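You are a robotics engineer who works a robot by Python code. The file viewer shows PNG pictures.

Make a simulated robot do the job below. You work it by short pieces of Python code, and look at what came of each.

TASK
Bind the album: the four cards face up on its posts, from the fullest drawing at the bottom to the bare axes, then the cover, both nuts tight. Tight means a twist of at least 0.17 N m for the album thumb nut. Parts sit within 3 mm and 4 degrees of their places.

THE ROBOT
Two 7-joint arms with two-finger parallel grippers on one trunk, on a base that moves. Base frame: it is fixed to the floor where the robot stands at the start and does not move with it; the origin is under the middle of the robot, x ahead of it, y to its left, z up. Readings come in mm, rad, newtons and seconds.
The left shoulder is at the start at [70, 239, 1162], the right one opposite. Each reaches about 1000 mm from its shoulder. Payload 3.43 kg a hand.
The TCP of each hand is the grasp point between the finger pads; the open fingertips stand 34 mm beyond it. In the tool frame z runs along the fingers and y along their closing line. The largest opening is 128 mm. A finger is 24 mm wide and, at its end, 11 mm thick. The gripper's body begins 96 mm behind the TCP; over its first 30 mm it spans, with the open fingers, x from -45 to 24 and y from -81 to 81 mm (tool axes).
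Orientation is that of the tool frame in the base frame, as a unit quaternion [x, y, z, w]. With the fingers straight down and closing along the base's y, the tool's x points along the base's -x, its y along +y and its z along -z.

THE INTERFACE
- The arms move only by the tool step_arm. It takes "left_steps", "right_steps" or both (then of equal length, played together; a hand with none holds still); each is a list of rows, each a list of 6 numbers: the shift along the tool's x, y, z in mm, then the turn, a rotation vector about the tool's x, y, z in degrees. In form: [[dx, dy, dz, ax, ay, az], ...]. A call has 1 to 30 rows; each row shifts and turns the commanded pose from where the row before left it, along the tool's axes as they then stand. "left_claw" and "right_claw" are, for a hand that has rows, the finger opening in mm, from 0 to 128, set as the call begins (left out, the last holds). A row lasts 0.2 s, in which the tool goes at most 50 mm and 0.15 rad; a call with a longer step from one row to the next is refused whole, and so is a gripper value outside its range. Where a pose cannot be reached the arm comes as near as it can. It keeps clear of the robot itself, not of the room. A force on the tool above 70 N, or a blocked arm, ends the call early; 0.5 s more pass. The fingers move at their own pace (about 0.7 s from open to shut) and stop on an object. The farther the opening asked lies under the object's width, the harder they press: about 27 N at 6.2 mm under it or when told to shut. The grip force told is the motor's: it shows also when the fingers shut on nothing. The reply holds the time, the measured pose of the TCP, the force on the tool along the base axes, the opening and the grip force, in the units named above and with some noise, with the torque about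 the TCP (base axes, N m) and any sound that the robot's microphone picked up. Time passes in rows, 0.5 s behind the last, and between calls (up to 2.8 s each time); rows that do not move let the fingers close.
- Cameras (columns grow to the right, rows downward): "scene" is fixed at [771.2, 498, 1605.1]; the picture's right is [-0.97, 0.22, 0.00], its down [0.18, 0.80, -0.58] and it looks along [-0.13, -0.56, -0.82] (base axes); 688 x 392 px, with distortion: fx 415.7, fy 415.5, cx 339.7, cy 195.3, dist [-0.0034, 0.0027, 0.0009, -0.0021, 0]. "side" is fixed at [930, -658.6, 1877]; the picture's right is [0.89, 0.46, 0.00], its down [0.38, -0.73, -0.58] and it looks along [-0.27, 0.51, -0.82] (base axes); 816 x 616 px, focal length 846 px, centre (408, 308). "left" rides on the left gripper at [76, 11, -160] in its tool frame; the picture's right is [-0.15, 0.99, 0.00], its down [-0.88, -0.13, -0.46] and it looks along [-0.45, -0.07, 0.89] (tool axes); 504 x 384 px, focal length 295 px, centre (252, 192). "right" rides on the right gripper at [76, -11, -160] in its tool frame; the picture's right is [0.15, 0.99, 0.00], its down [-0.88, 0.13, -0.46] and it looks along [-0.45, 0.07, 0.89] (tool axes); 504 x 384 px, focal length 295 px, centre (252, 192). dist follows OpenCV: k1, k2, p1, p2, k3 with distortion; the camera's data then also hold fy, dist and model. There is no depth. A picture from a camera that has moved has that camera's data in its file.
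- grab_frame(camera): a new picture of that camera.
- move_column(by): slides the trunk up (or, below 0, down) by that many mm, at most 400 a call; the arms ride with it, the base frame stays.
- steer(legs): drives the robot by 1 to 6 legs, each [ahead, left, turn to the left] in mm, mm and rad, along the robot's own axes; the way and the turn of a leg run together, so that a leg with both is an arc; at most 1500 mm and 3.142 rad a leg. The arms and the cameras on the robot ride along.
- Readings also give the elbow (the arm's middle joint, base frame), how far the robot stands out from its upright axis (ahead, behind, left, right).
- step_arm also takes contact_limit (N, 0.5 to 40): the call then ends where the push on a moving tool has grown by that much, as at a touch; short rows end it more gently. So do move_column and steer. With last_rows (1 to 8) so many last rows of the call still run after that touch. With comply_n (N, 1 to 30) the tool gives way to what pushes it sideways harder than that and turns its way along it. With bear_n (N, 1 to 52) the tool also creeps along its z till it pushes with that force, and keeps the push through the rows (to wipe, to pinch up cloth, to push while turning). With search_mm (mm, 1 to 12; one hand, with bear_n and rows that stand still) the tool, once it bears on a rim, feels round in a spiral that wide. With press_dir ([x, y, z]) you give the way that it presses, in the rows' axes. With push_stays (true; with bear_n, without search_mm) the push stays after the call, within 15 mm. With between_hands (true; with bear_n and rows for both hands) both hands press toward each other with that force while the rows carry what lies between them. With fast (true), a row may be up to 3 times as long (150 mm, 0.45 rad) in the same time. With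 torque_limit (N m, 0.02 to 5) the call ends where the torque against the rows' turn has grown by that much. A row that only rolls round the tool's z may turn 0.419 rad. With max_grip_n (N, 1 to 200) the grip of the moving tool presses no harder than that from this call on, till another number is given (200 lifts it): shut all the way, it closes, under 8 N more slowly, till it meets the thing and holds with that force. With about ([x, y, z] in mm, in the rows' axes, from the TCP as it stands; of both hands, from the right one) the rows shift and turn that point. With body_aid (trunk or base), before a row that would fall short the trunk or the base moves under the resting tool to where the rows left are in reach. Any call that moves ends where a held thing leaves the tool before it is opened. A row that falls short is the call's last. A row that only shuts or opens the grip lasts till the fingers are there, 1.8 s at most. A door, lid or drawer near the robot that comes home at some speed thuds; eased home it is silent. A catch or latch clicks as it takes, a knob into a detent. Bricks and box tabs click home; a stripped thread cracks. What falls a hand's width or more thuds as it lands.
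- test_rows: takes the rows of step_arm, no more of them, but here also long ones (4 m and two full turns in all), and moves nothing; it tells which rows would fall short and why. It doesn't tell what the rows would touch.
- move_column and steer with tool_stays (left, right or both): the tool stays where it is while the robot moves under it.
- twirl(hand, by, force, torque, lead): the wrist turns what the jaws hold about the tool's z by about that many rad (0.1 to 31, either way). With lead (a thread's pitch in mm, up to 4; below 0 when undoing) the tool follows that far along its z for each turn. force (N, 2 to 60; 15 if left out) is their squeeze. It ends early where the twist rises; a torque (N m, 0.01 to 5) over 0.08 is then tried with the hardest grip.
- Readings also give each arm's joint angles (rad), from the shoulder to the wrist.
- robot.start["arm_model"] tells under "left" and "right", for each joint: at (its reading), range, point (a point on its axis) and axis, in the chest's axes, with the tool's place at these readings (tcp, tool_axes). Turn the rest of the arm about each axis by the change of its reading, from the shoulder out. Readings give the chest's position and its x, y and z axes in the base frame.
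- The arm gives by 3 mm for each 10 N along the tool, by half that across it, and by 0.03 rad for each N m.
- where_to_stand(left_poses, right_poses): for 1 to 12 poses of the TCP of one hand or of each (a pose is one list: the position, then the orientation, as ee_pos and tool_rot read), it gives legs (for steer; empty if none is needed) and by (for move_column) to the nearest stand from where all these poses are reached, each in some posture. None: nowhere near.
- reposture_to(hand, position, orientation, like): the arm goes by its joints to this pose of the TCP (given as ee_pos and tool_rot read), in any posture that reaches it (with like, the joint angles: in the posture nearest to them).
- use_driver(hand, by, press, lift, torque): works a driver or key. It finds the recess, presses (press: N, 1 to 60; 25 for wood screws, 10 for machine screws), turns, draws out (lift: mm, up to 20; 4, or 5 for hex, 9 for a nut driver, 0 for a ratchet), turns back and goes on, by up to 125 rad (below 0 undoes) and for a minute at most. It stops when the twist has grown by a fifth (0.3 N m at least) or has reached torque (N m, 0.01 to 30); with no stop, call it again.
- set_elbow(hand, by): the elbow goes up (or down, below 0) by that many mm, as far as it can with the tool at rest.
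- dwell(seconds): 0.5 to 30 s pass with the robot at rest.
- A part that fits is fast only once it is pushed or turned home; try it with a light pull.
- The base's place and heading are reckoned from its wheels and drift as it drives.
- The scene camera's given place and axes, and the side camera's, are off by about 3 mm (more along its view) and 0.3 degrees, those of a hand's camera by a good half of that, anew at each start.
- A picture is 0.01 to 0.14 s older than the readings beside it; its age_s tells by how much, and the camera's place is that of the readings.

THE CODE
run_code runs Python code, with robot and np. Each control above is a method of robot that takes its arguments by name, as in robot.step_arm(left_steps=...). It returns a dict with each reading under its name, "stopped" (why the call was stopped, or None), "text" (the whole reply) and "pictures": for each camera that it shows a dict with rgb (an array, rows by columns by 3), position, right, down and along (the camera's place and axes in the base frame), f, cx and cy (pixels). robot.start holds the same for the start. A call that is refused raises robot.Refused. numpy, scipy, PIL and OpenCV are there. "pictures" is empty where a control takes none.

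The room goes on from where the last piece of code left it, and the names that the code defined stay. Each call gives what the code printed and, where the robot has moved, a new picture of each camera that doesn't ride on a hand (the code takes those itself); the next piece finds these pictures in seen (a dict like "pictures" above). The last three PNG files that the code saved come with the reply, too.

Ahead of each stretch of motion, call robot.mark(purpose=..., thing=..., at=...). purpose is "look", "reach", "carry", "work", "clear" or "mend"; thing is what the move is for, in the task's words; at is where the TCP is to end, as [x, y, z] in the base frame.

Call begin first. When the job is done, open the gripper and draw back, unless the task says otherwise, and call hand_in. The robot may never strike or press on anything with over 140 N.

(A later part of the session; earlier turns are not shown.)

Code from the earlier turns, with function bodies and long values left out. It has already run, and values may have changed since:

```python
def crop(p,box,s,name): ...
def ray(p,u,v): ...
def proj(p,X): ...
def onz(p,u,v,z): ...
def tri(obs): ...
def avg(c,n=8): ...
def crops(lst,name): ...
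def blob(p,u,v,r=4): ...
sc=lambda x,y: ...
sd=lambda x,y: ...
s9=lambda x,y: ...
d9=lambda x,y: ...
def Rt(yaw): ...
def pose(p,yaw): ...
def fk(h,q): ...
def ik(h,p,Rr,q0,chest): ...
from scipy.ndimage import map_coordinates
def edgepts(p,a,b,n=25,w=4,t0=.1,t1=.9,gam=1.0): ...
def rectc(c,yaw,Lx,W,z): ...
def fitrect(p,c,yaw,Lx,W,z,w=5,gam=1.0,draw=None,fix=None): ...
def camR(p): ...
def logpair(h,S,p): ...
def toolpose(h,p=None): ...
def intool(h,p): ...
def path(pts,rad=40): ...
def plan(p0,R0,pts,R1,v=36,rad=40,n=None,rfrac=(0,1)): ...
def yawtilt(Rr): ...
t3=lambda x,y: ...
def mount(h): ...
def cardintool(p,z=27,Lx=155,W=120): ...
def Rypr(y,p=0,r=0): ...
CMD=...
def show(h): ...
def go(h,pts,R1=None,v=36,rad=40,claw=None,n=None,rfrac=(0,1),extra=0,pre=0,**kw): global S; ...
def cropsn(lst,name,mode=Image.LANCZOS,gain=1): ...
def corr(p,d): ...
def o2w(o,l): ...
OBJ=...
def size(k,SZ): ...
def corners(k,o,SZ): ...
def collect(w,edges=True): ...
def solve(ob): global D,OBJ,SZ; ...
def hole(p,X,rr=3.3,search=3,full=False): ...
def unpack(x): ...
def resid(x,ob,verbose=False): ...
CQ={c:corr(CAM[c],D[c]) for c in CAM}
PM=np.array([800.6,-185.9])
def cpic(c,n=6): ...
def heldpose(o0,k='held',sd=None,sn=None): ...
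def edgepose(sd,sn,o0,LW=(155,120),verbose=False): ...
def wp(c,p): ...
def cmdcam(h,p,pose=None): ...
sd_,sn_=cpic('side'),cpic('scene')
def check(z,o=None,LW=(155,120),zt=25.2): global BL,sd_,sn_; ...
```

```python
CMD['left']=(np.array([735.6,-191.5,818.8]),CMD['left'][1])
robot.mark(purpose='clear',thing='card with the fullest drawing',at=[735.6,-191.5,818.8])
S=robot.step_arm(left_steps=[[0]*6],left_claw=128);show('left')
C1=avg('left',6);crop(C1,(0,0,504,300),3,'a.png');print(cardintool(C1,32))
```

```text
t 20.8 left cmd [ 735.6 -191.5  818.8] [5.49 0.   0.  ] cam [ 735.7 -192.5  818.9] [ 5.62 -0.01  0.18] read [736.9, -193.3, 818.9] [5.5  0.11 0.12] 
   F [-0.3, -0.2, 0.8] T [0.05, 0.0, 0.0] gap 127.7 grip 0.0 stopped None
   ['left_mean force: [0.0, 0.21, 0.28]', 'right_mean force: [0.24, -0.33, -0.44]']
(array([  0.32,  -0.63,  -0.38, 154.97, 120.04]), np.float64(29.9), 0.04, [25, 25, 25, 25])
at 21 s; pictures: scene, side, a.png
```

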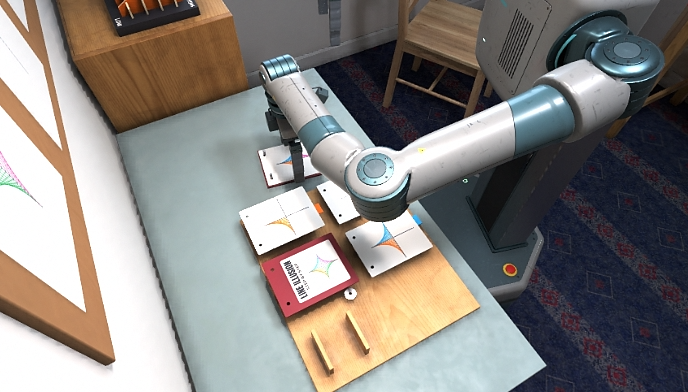

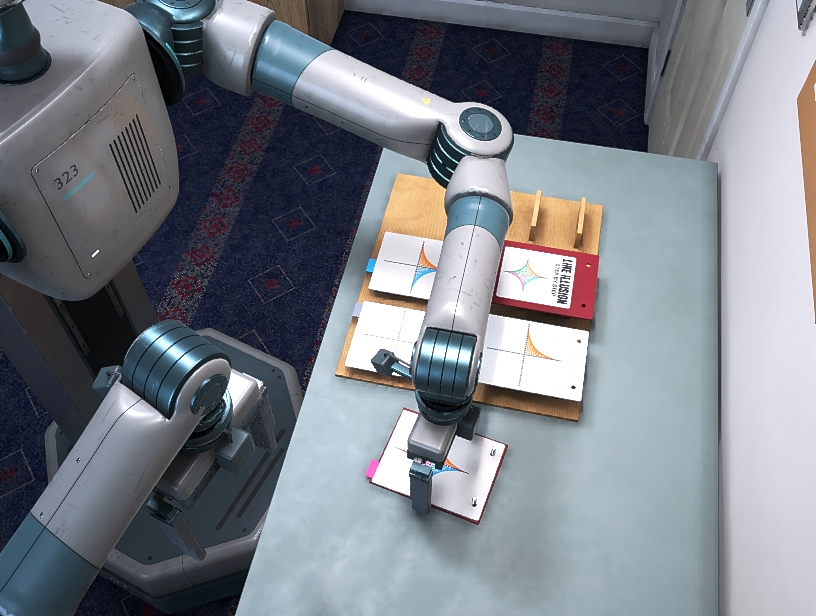

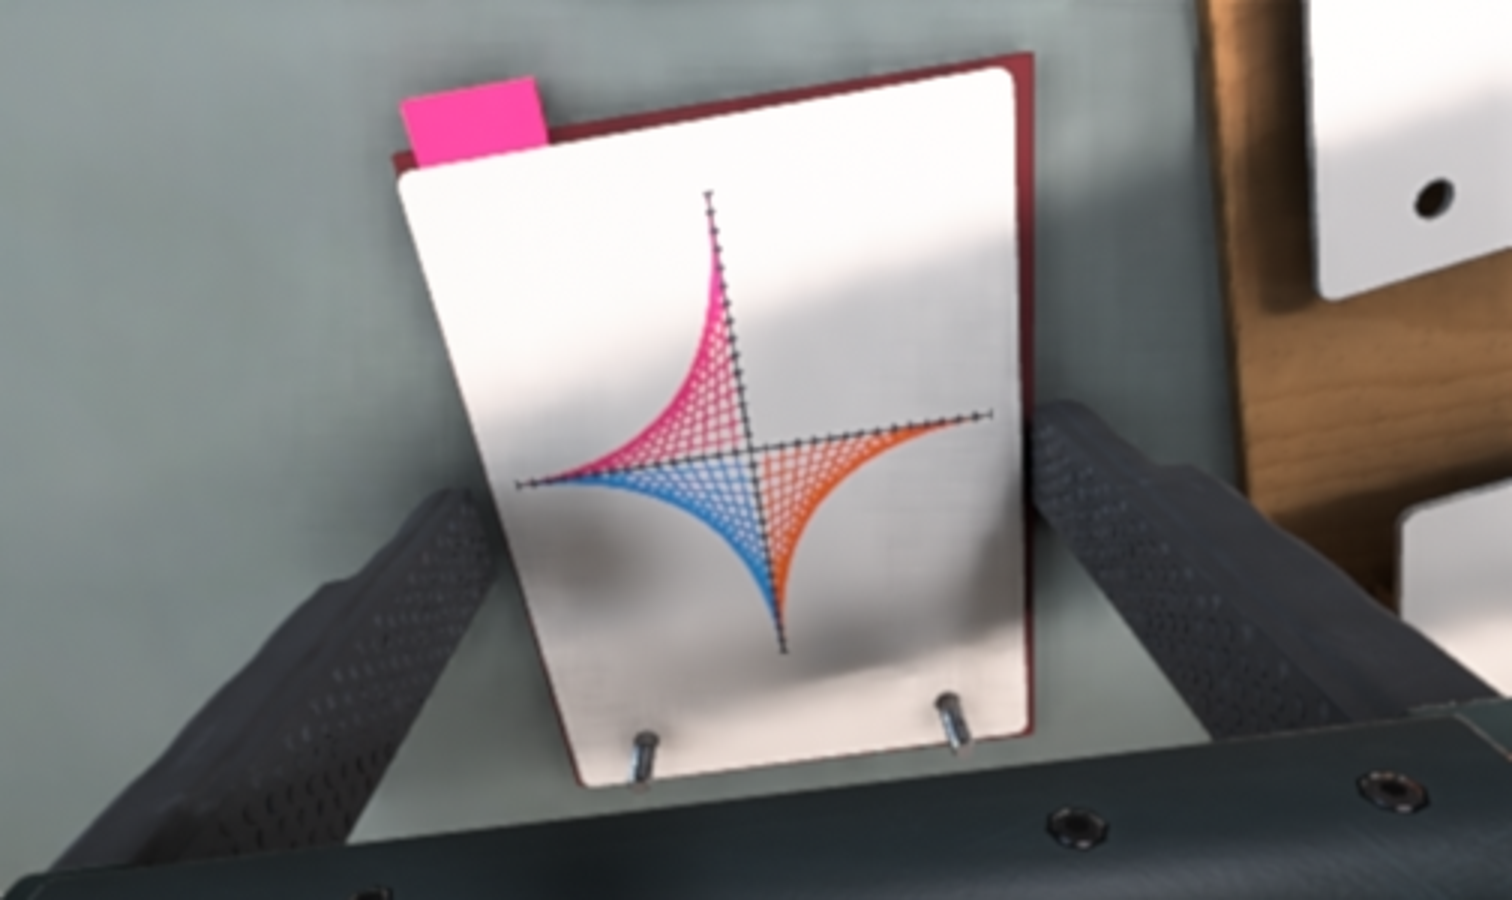

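```python
def reachcard(k,thing,zc=880,dz=26.3):
    o=OBJ[k];Rg=Rt(o[3]);tg=o[:3]+[0,0,dz]-Rg.apply([0,-1.72,0]);p=CMD['left'][0]
    robot.mark(purpose='reach',thing=thing,at=tg.tolist())
    go('left',[(p[0],p[1],zc),(tg[0],tg[1],zc),tg],Rg,rad=25,rfrac=(.1,.85))
    A=avg('left',4);crop(A,(0,0,504,300),2,'a.png');print(cardintool(A,dz));return A
A4=reachcard('blue','card with two quadrants drawn')
sd1,sn1=cpic('side'),cpic('scene')
def basepose(sd,sn,o0,z=None):
    o=np.array(o0,float);a_,b_=161.5,126.7
    loc=[[a_/2,-b_/2,0],[a_/2,b_/2,0],[-a_/2,b_/2,0],[-a_/2,-b_/2,0]];out={}
    u=o2w([0,0,0,o[3]],[1,0,0]);v=o2w([0,0,0,o[3]],[0,1,0])
    for nm,q,es in [('side',sd,[(0,-3),(3,-3)]),('scene',sn,[(1,-3)])]:
        for i,dz in es:
            cs=o2w(o,loc)+[0,0,dz];e=edgepts(q,proj(q,cs[i]),proj(q,cs[(i+1)%4]),n=40,w=1)
            X=np.array([onz(q,*m,o[2]+dz)-o[:3] for m in e]);n,t=(u,v) if i%2==0 else (v,u)
            c=np.polyfit(X@t,X@n,1);out[nm,i]=(round(c[1],2),round(np.degrees(c[0])*(-1 if i%2==0 else 1),2))
    return out
print(basepose(CQ['side'],CQ['scene'],OBJ['base']));print(basepose(sd1,sn1,OBJ['base']))
print(edgepose(sd1,sn1,[735.8,-193,788.5,5.8],verbose=True))
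cropsn([(sd1,(360,400,520,530),5),(sn1,(250,130,340,195),8)],'b.png')
```

```text
t 25.0 left cmd [566.9  94.3 834.2] [15.11  0.    0.  ] cam [567.   95.9 833.2] [15.24  0.03  0.08] read [566.0, 93.5, 832.4] [15.17 -0.02  0.11] 
   F [1.1, 0.0, 0.5] T [-0.04, 0.0, 0.0] gap 127.7 grip 0.0 stopped None
(array([ -0.19,  -2.78,   0.06, 155.  , 120.  ]), np.float64(24.91), 0.04, [25, 25, 25, 25])
{('side', 0): (np.float64(80.82), np.float64(0.17)), ('side', 3): (np.float64(-63.33), np.float64(0.08)), ('scene', 1): (np.float64(65.26), np.float64(0.28))}
{('side', 0): (np.float64(77.48), np.float64(-4.14)), ('side', 3): (np.float64(-60.92), np.float64(-6.4)), ('scene', 1): (np.float64(66.6), np.float64(-9.42))}
[np.float64(-0.06), np.float64(-0.67), np.float64(-1.38), np.float64(-0.09), np.float64(-0.06), np.float64(-1.18), np.float64(-0.85), np.float64(-0.01)]
(array([ 735.62, -192.78,  788.41,    5.26]), array([ 800.44, -186.81,  788.41]))
at 25 s; pictures: scene, side, a.png, b.png
```

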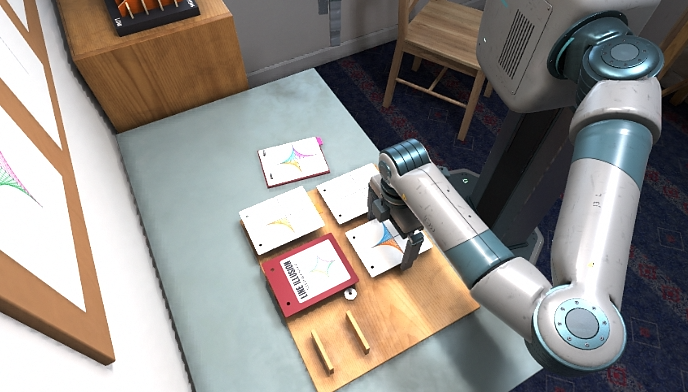

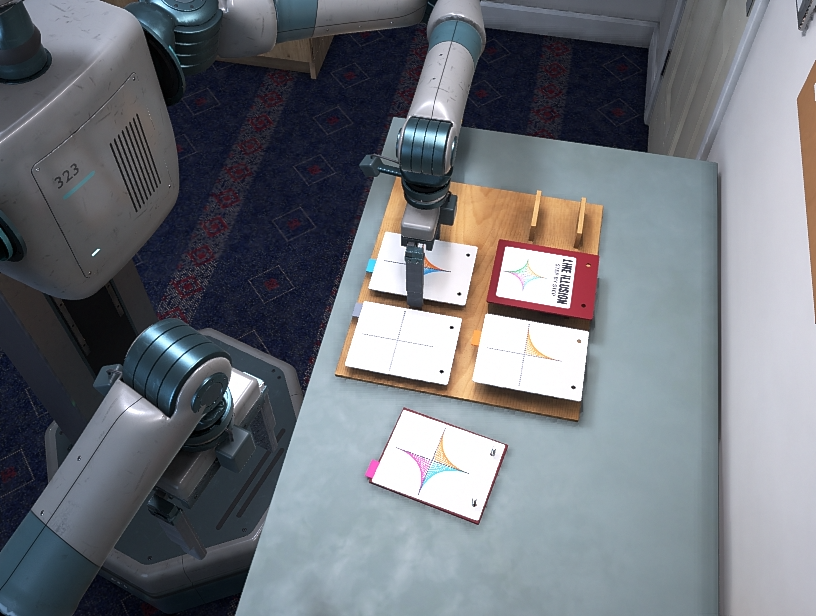

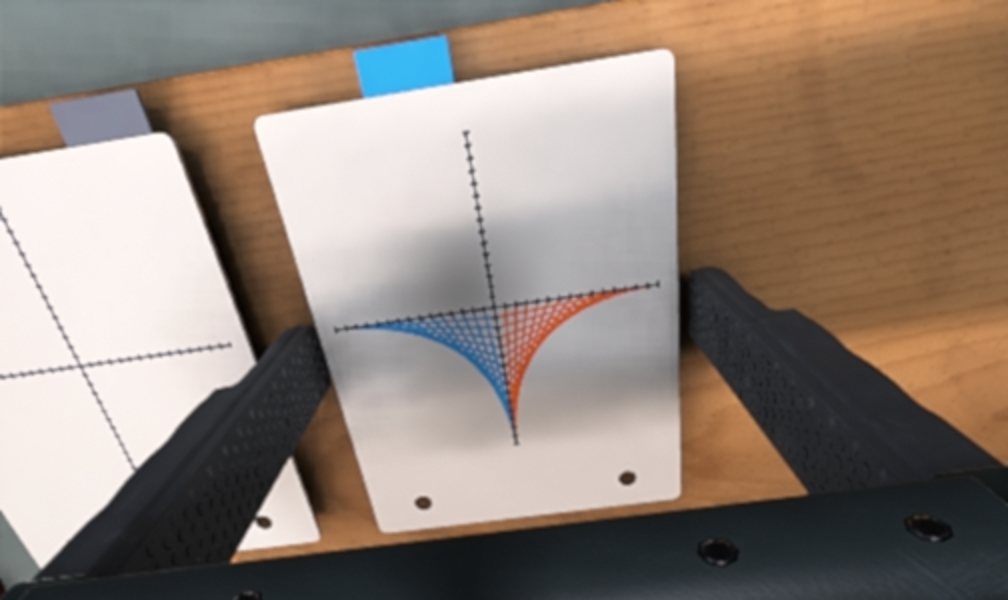

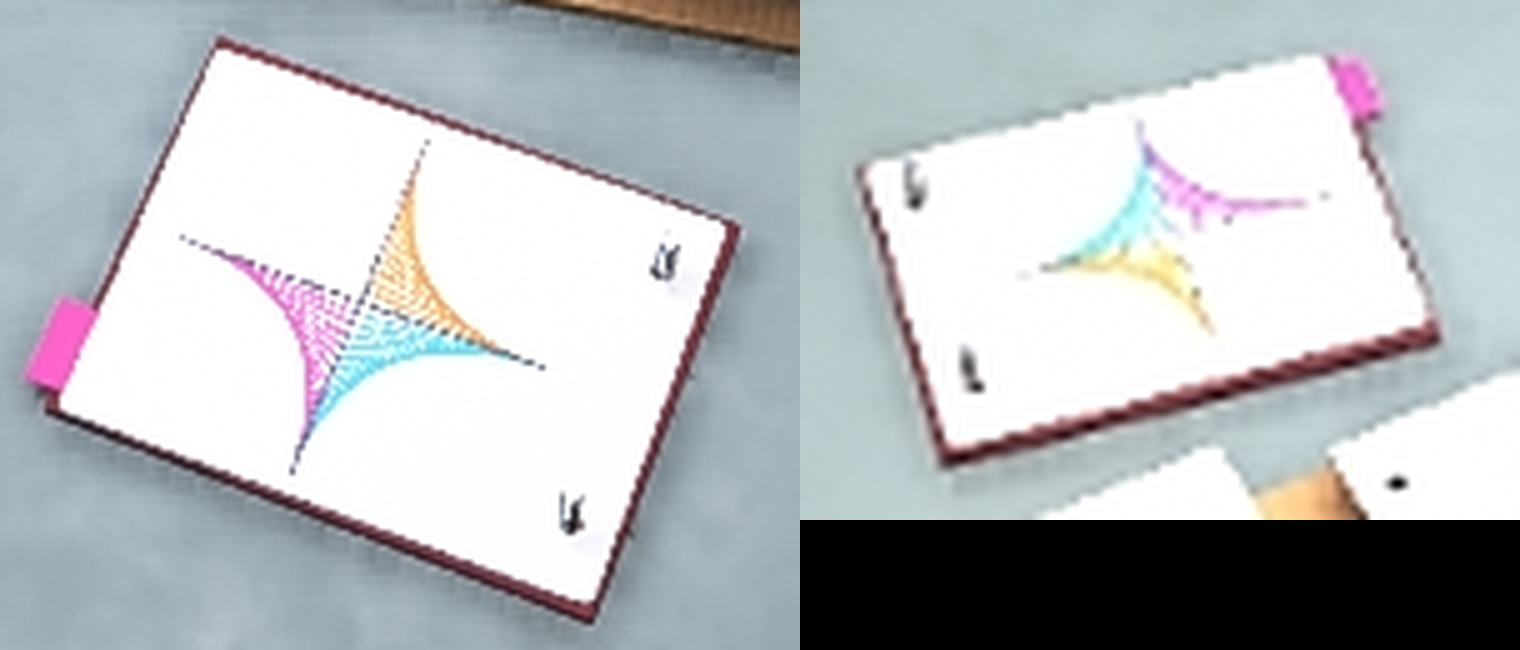

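```python
def outer(q,i,t0,t1,o=None):
    o=OBJ['base'] if o is None else o
    hw=[80.75,63.35][i%2];ht=[63.35,80.75][i%2];sg=1 if i<2 else -1
    s=np.arange(-4,9,.1);ts=np.linspace(t0,t1,60)*ht
    Lc=np.zeros((len(s),len(ts),3));Lc[...,i%2]=sg*(hw+s)[:,None];Lc[...,1-i%2]=ts[None]
    uv=proj(q,o2w(o,Lc.reshape(-1,3)));g=map_coordinates(q['rgb'][...,1].astype(float),[uv[:,1],uv[:,0]],order=1).reshape(len(s),-1).mean(1)
    g=g/g[-25:].mean();j=np.where(g<.7)[0]
    if not len(j):return None
    j=j[-1];return round(float(s[j]+.1*(.7-g[j])/(g[j+1]-g[j])),2)
def basecmp(sd,sn):
    for nm,q0,q1,es in[('side',CQ['side'],sd,(0,1,2,3)),('scene',CQ['scene'],sn,(0,1))]:
        for i in es:print(nm,i,[(outer(q0,i,*t),outer(q1,i,*t)) for t in[(-.9,-.3),(.3,.9)]])
try: basecmp(sd1,sn1)
except Exception as e: print(e)
S=robot.step_arm(left_steps=[[0]*6],left_claw=110,max_grip_n=12);show('left')
A5=avg('left',4);HC=cardintool(A5,25);print(HC)
```

```text
side 0 [(0.48, 0.39), (0.36, 0.74)]
side 1 [(0.15, 0.55), (0.19, -0.12)]
side 2 [(0.13, None), (0.15, -0.37)]
side 3 [(0.86, 0.32), (0.76, 0.91)]
scene 0 [(0.32, 0.34), (0.11, 0.61)]
scene 1 [(2.69, 3.14), (2.88, 2.6)]
t 26.3 left cmd [566.9  94.3 834.2] [15.11  0.    0.  ] cam [567.3  95.2 832.6] [15.23 -0.12 -0.19] read [565.7, 93.1, 832.2] [15.17 -0.21 -0.14] 
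   F [-1.0, 0.2, -0.2] T [0.0, 0.01, 0.0] gap 119.2 grip 10.5 stopped None
   ['left_mean force: [0.09, 0.1, -0.09]', 'right_mean force: [0.0, -0.04, 0.0]']
(array([ -0.65,  -1.74,   0.01, 155.07, 119.93]), np.float64(24.39), 0.04, [25, 25, 25, 25])
at 26 s; pictures: scene, side
```

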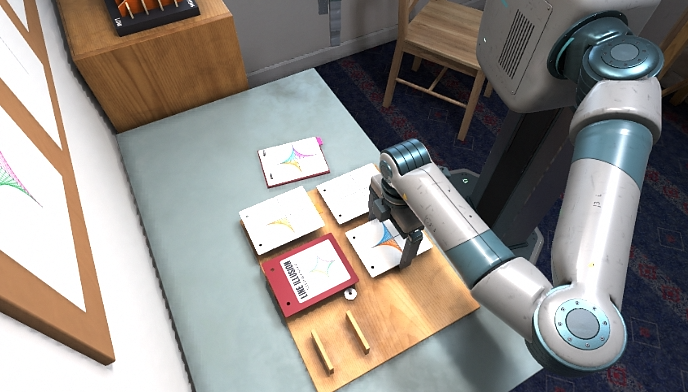

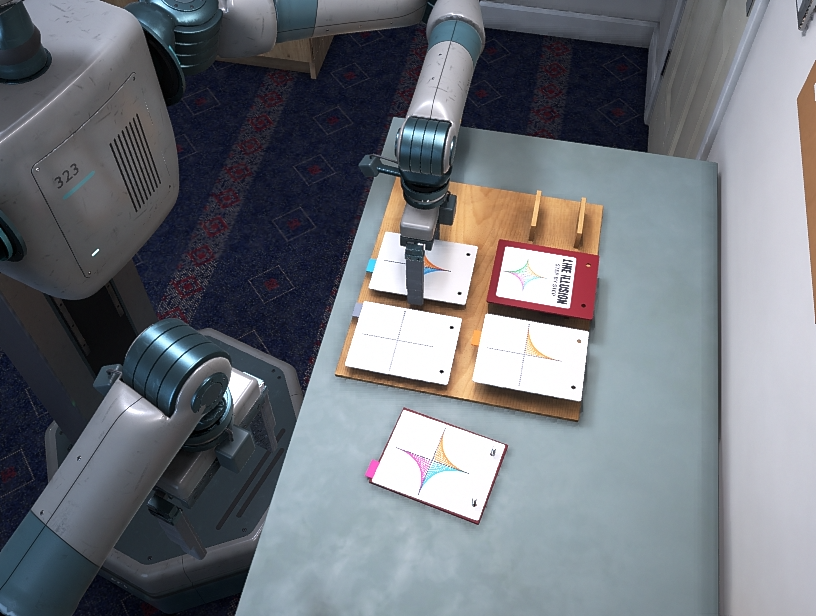

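```python
PM=np.array([800.75,-186.45]);PYAW=5.1
OFF=np.array([0.2,0.0,-0.8])   # actual minus commanded at the album
def carrycard(HC,thing,zc=885,ztop=812.3):
    x,zt=HC[0],HC[1];Rg=Rt(PYAW+x[2]-0.08);p=CMD['left'][0]
    tg=np.array([PM[0],PM[1],ztop])-Rg.apply([x[0]-65.05,x[1],zt])-OFF
    robot.mark(purpose='carry',thing=thing,at=(tg-[0,0,15]).tolist())
    go('left',[(p[0],p[1],zc),(tg[0],tg[1],zc),tg],Rg,rad=25,rfrac=(.1,.85),extra=2)
    c=o2w([PM[0],PM[1],ztop,PYAW],[-65.1,0,0]);return list(c)+[PYAW]
o0=carrycard(HC,'card with two quadrants drawn',zc=880)
o,m=check(812,o0,zt=HC[1])
```

```text
t 30.5 left cmd [ 735.  -190.5  837.5] [5.03 0.   0.  ] cam [ 735.  -188.3  837.6] [ 5.13 -0.18  0.21] read [735.1, -189.4, 836.3] [ 5.16 -0.24  0.22] 
   F [0.3, -0.1, 0.6] T [-0.01, 0.0, 0.04] gap 119.2 grip 10.4 stopped None
   ['left_mean force: [0.0, 0.09, -0.15]', 'right_mean force: [-0.12, 0.0, 0.1]']
edge pose [ 735.57 -190.69  811.92    5.19] hole mid off [-0.24  1.75]
in tool (array([ -0.62,  -1.69,  -0.03, 155.05, 119.96]), np.float64(24.3), 0.05, [25, 21, 25, 25])
at 31 s; pictures: scene, side, a.png, b.png
```

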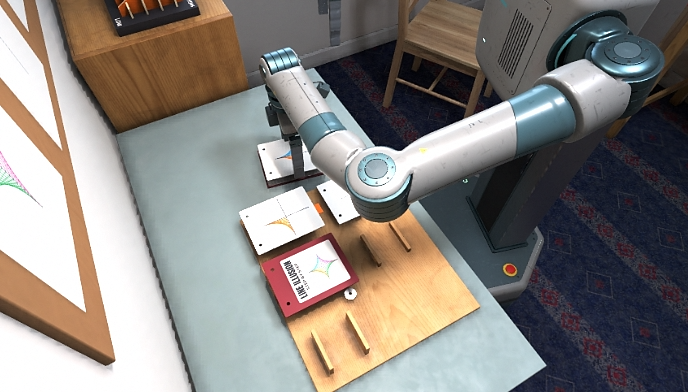

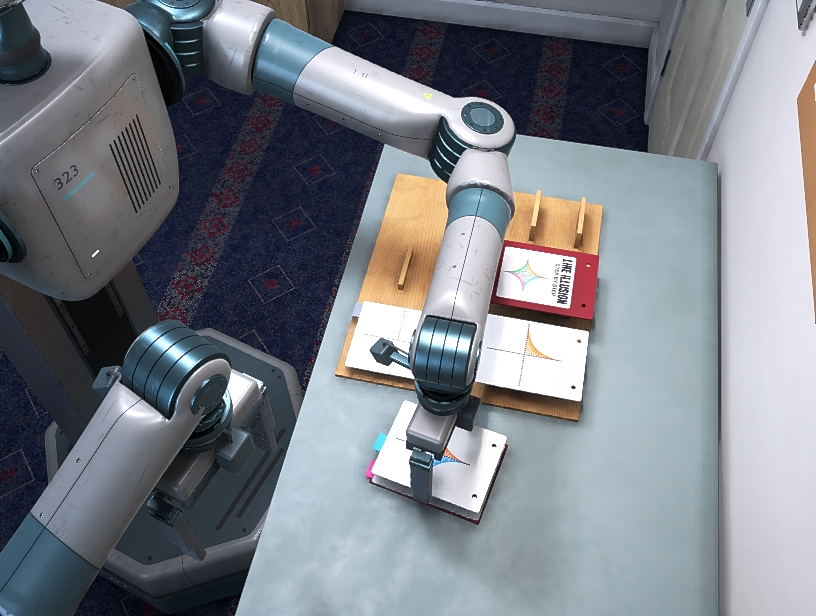

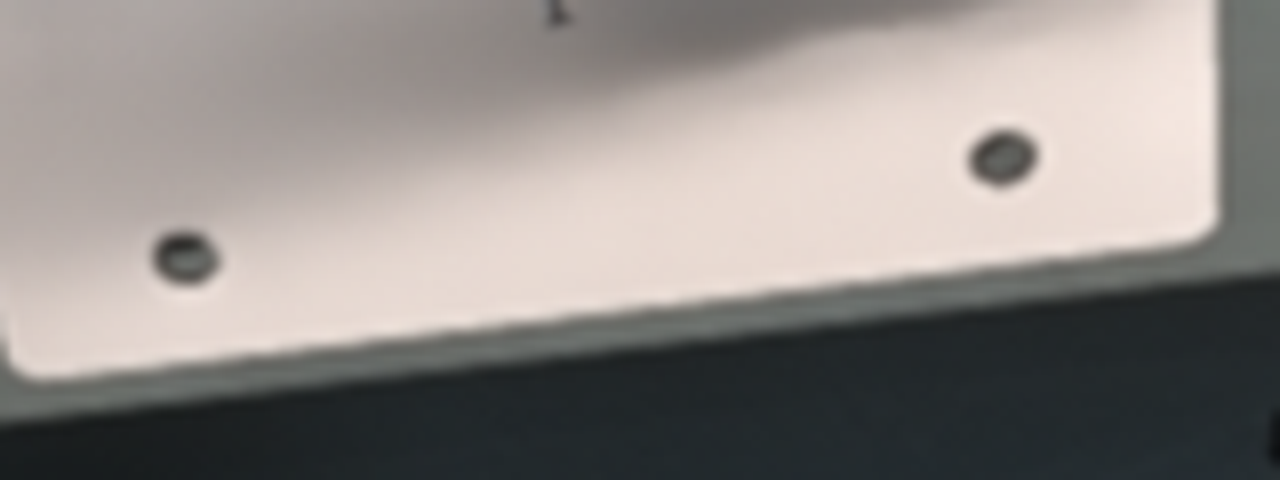

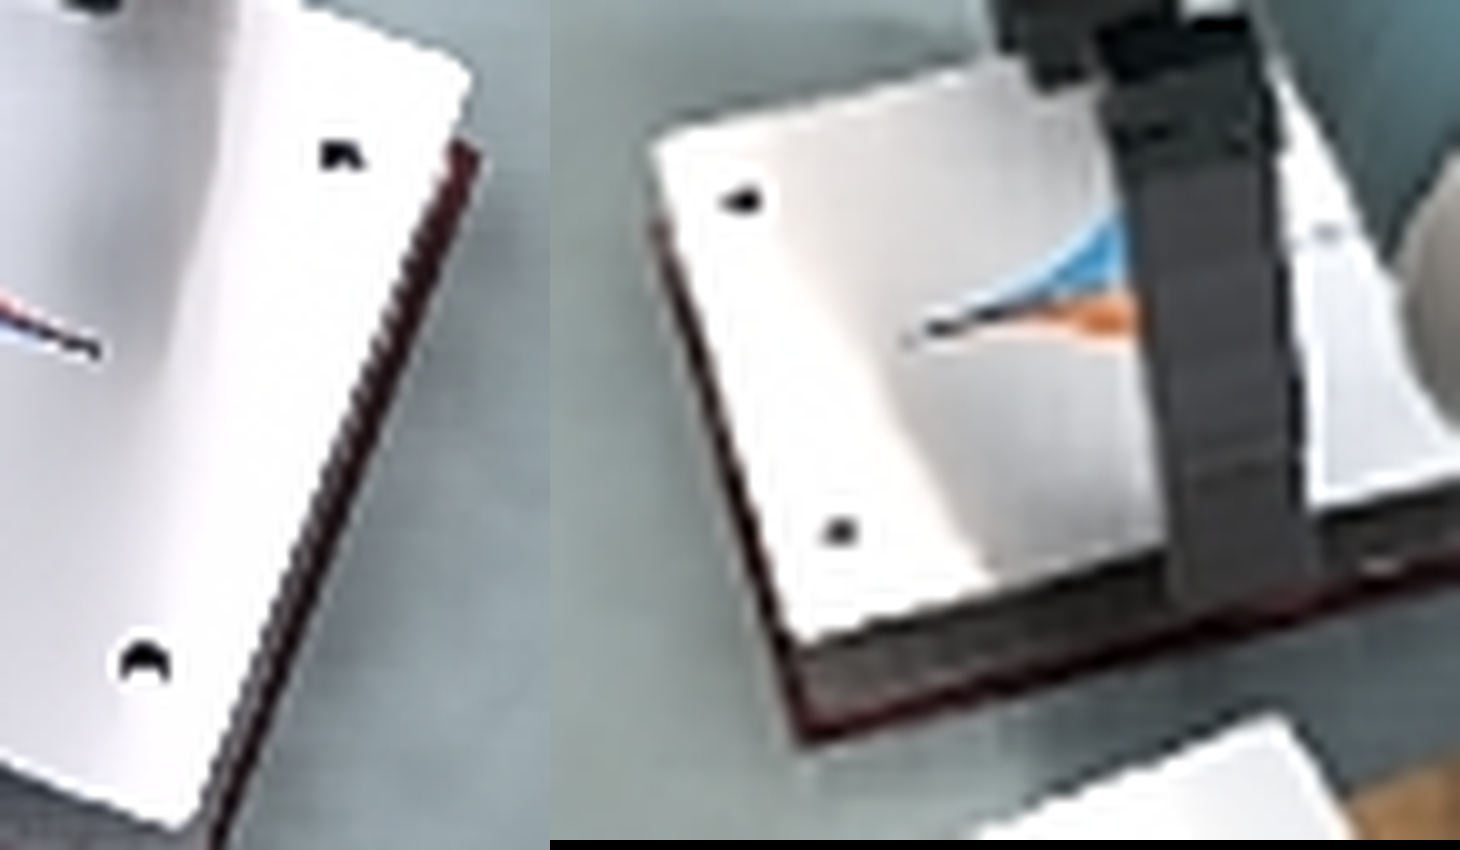

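```python
def rel(h,*ds,**kw):
    p=CMD[h][0];return go(h,[p+np.array(d) for d in ds],**kw)
rel('left',(0.1,-1.5,-2.5),n=2,extra=1)
o,m=check(0,list(o+[0,-1.5,-2.5,0]),zt=HC[1])
```

```text
t 31.3 left cmd [ 735.1 -192.   835. ] [5.03 0.   0.  ] cam [ 734.5 -191.   835.7] [ 5.2  -0.24  0.17] read [734.1, -192.3, 834.4] [ 5.16 -0.24  0.22] 
   F [0.3, -0.4, -0.8] T [0.0, 0.02, -0.02] gap 119.2 grip 10.0 stopped None
edge pose [ 735.73 -192.61  809.83    5.16] hole mid off [-0.08 -0.21]
in tool (array([ -0.61,  -1.69,  -0.03, 155.03, 119.96]), np.float64(24.3), 0.04, [25, 20, 25, 25])
at 31 s; pictures: scene, side, a.png, b.png
```

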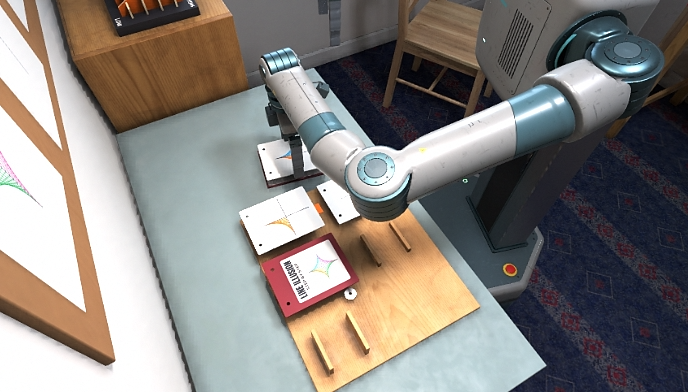

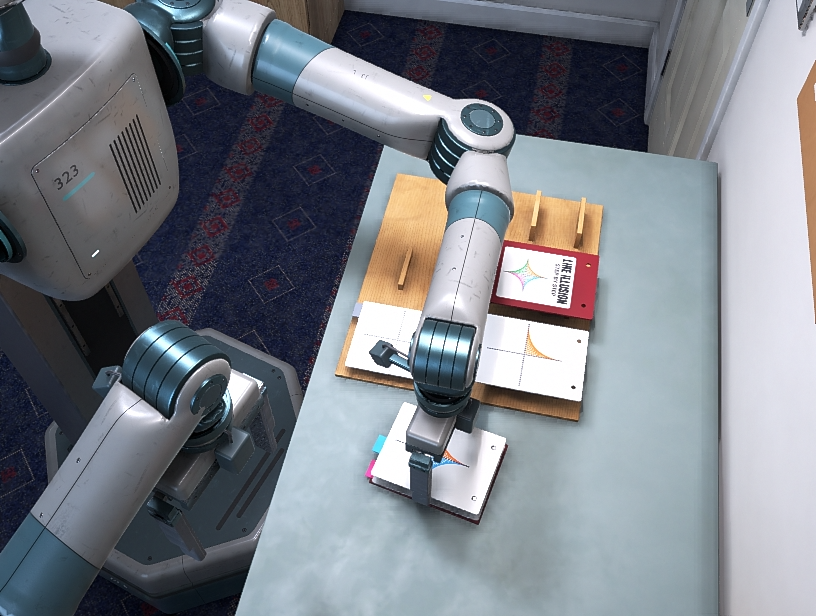

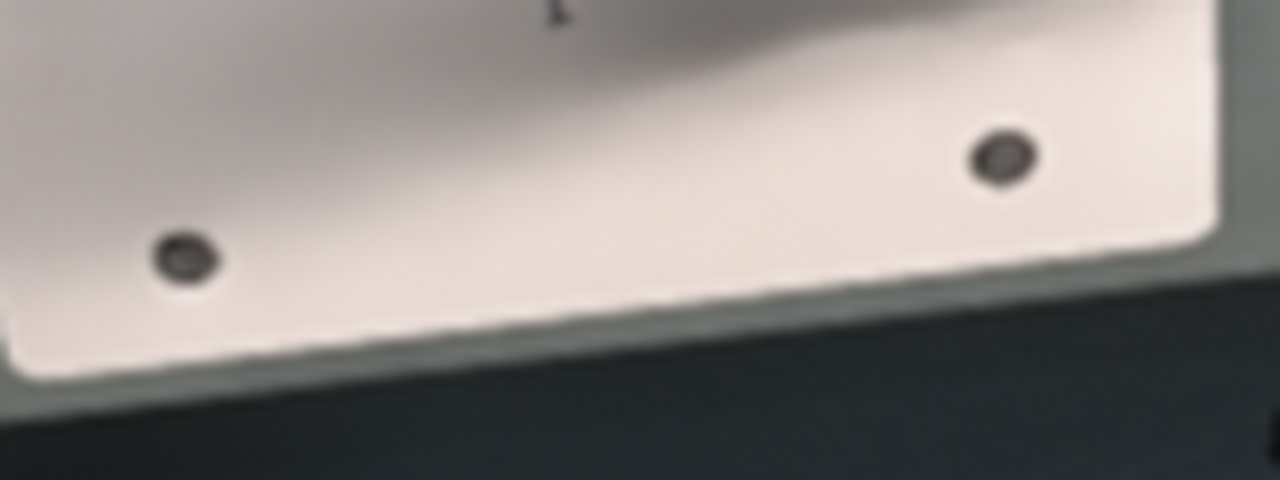

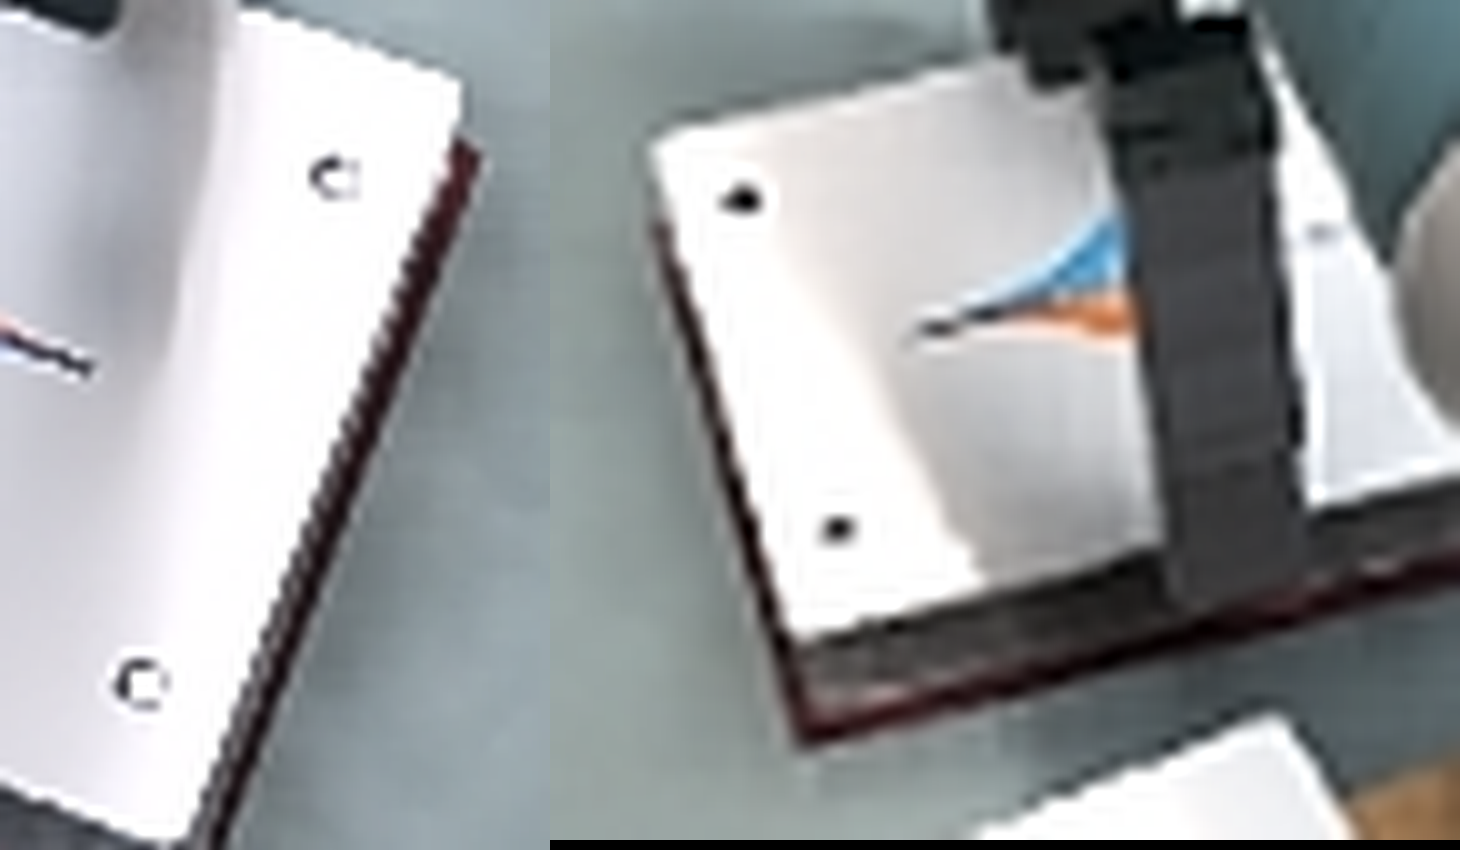

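```python
rel('left',(0.1,0.5,-5),(0.1,0.9,-12.8),v=3,rad=2,contact_limit=3)
o,m=check(0,list(o+[0,0,-12.8,0]),zt=HC[1])
```

```text
t 33.0 left cmd [ 735.2 -191.1  822.2] [5.03 0.   0.  ] cam [ 734.6 -191.   820.8] [ 5.17 -0.15  0.2 ] read [734.2, -192.2, 821.1] [ 5.16 -0.24  0.22] 
   F [0.1, 0.8, -0.2] T [-0.04, 0.02, 0.01] gap 119.2 grip 9.8 stopped None
edge pose [ 735.64 -191.69  796.08    5.1 ] hole mid off [-0.17  0.65]
in tool (array([ -0.57,  -1.71,  -0.04, 155.09, 119.91]), np.float64(24.25), 0.06, [25, 23, 25, 25])
at 33 s; pictures: scene, side, a.png, b.png
```

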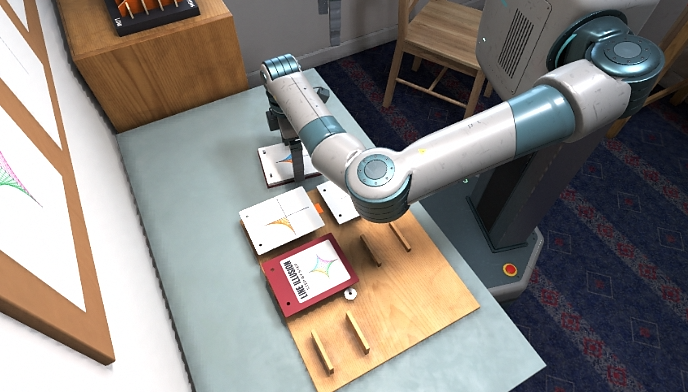

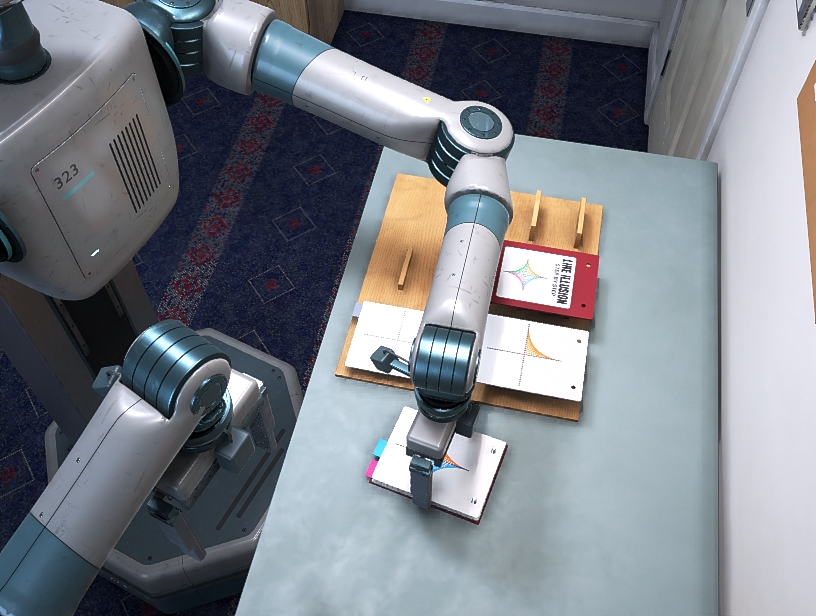

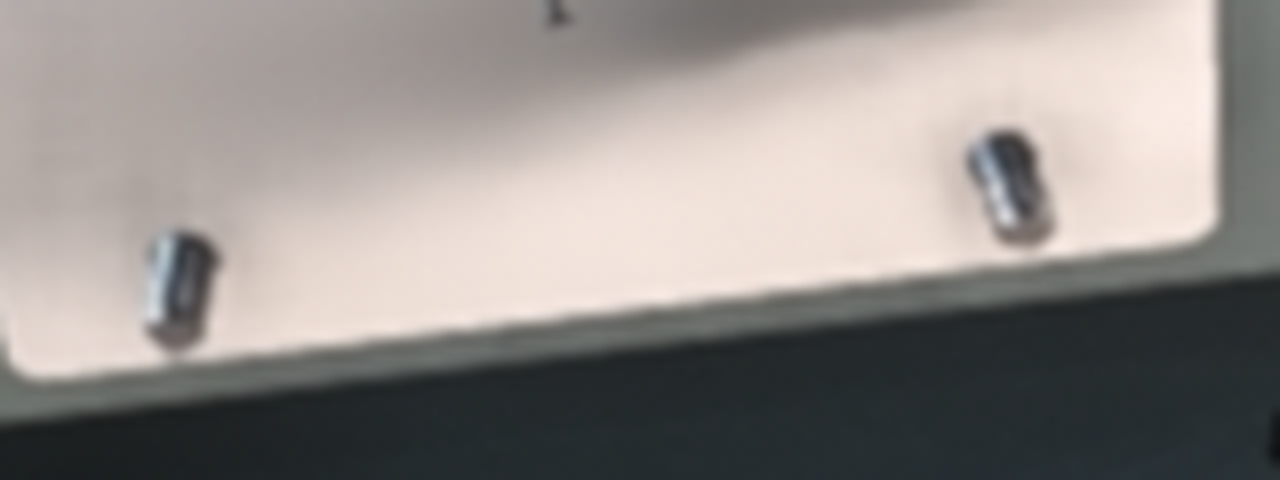

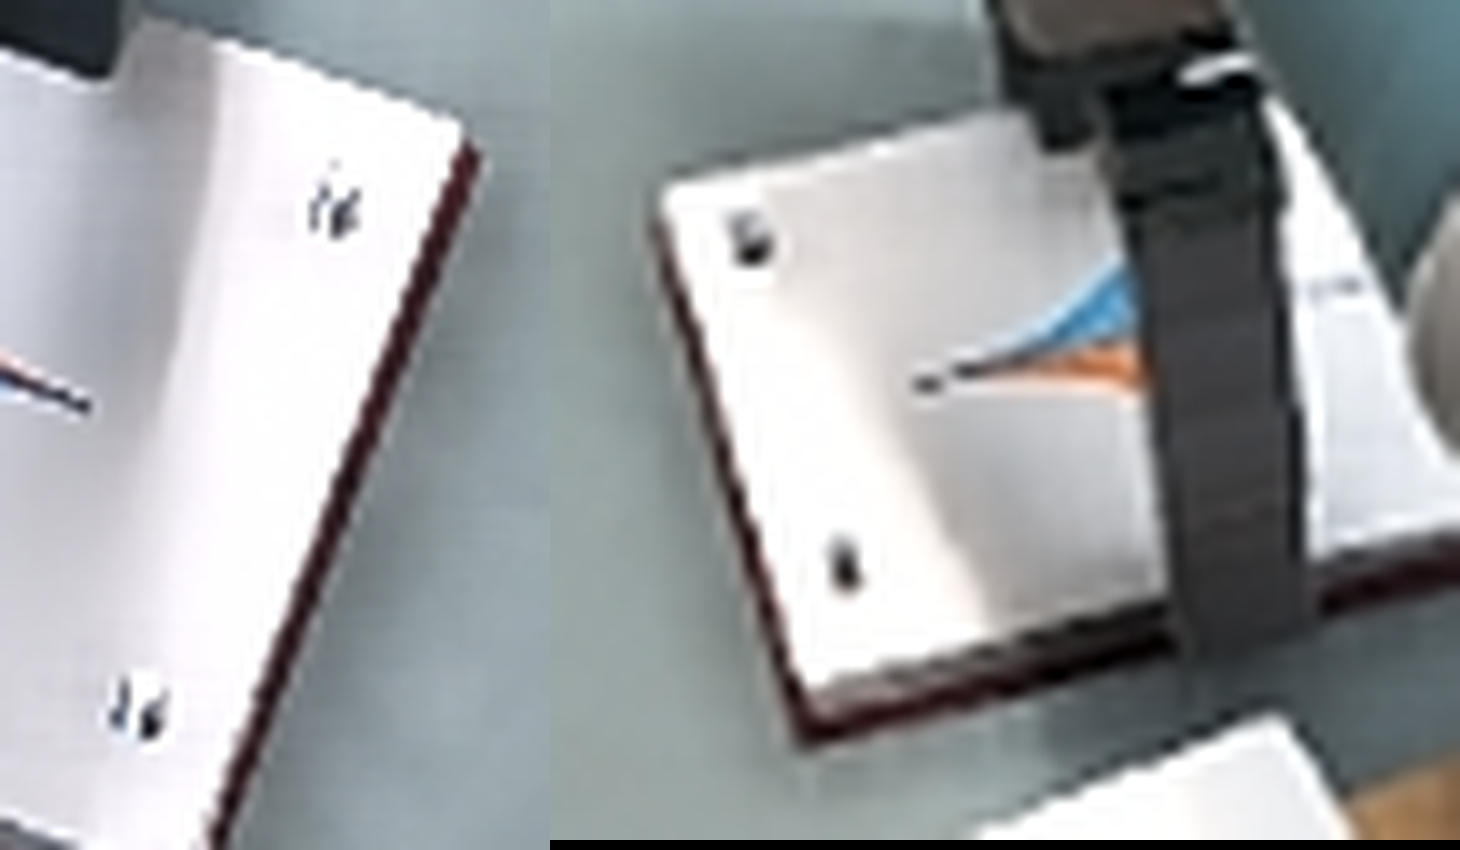

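```python
def letgo(thing,z=30,LW=(155,120)):
    global S
    robot.mark(purpose='clear',thing=thing,at=CMD['left'][0].tolist())
    S=robot.step_arm(left_steps=[[0]*6],left_claw=128);show('left')
    C=avg('left',6);crop(C,(0,0,504,300),2,'c.png');print('laid',cardintool(C,z,*LW));return C
C2=letgo('card with two quadrants drawn')
def reachcard(k,thing,zc=880,dz=26.5,off=(0,.7,-1.5)):
    o=OBJ[k];Rg=Rt(o[3]-.1);tg=o[:3]+[0,0,dz]-Rg.apply([0,-1.72,0])-off;p=CMD['left'][0]
    robot.mark(purpose='reach',thing=thing,at=tg.tolist())
    go('left',[(p[0],p[1],zc),(tg[0],tg[1],zc),tg],Rg,rad=22,rfrac=(.1,.8))
    A=avg('left',4);crop(A,(0,0,504,300),2,'a.png');print(cardintool(A,dz));return A
A6=reachcard('orange','card with one quadrant drawn',zc=897)
sd1,sn1=cpic('side'),cpic('scene');basecmp(sd1,sn1)
print(edgepose(sd1,sn1,[735.8,-192.3,790.5,5.1],verbose=True))
cropsn([(sd1,(360,400,520,530),5),(sn1,(250,130,340,195),8)],'b.png')
```

```text
t 33.5 left cmd [ 735.2 -191.1  822.2] [5.03 0.   0.  ] cam [ 734.7 -190.7  820.8] [ 5.16 -0.08  0.26] read [734.4, -192.0, 821.0] [ 5.16 -0.12  0.22] 
   F [-0.6, -0.4, -1.2] T [0.01, 0.03, -0.02] gap 128.0 grip 0.1 stopped None
   ['left_mean force: [-0.25, -0.31, 0.21]', 'right_mean force: [0.06, 0.15, -0.12]']
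laid (array([ -0.29,  -2.19,  -0.17, 154.84, 120.16]), np.float64(29.97), 0.07, [25, 25, 25, 25])
t 37.1 left cmd [788.2   3.2 859.5] [15.  0.  0.] cam [787.1   3.8 859.5] [15.03 -0.19 -0.04] read [787.5, 3.6, 859.4] [14.95 -0.23 -0.03] 
   F [-0.2, 0.2, 0.2] T [-0.03, -0.01, -0.02] gap 128.0 grip 0.1 stopped None
(array([ -0.14,  -1.84,  -0.01, 154.88, 120.12]), np.float64(28.21), 0.04, [25, 25, 25, 25])
side 0 [(0.48, 0.31), (0.36, 0.6)]
side 1 [(0.15, None), (0.19, None)]
side 2 [(0.13, None), (0.15, None)]
side 3 [(0.86, 0.39), (0.76, 0.93)]
scene 0 [(0.32, None), (0.11, None)]
scene 1 [(2.69, None), (2.88, None)]
[np.float64(-0.02), np.float64(0.29), np.float64(0.01), np.float64(0.1), np.float64(0.09), np.float64(0.28), np.float64(1.21), np.float64(-0.19)]
(array([ 735.29, -192.66,  787.61,    6.03]), array([ 800.03, -185.82,  787.61]))
at 37 s; pictures: scene, side, c.png, a.png, b.png
```

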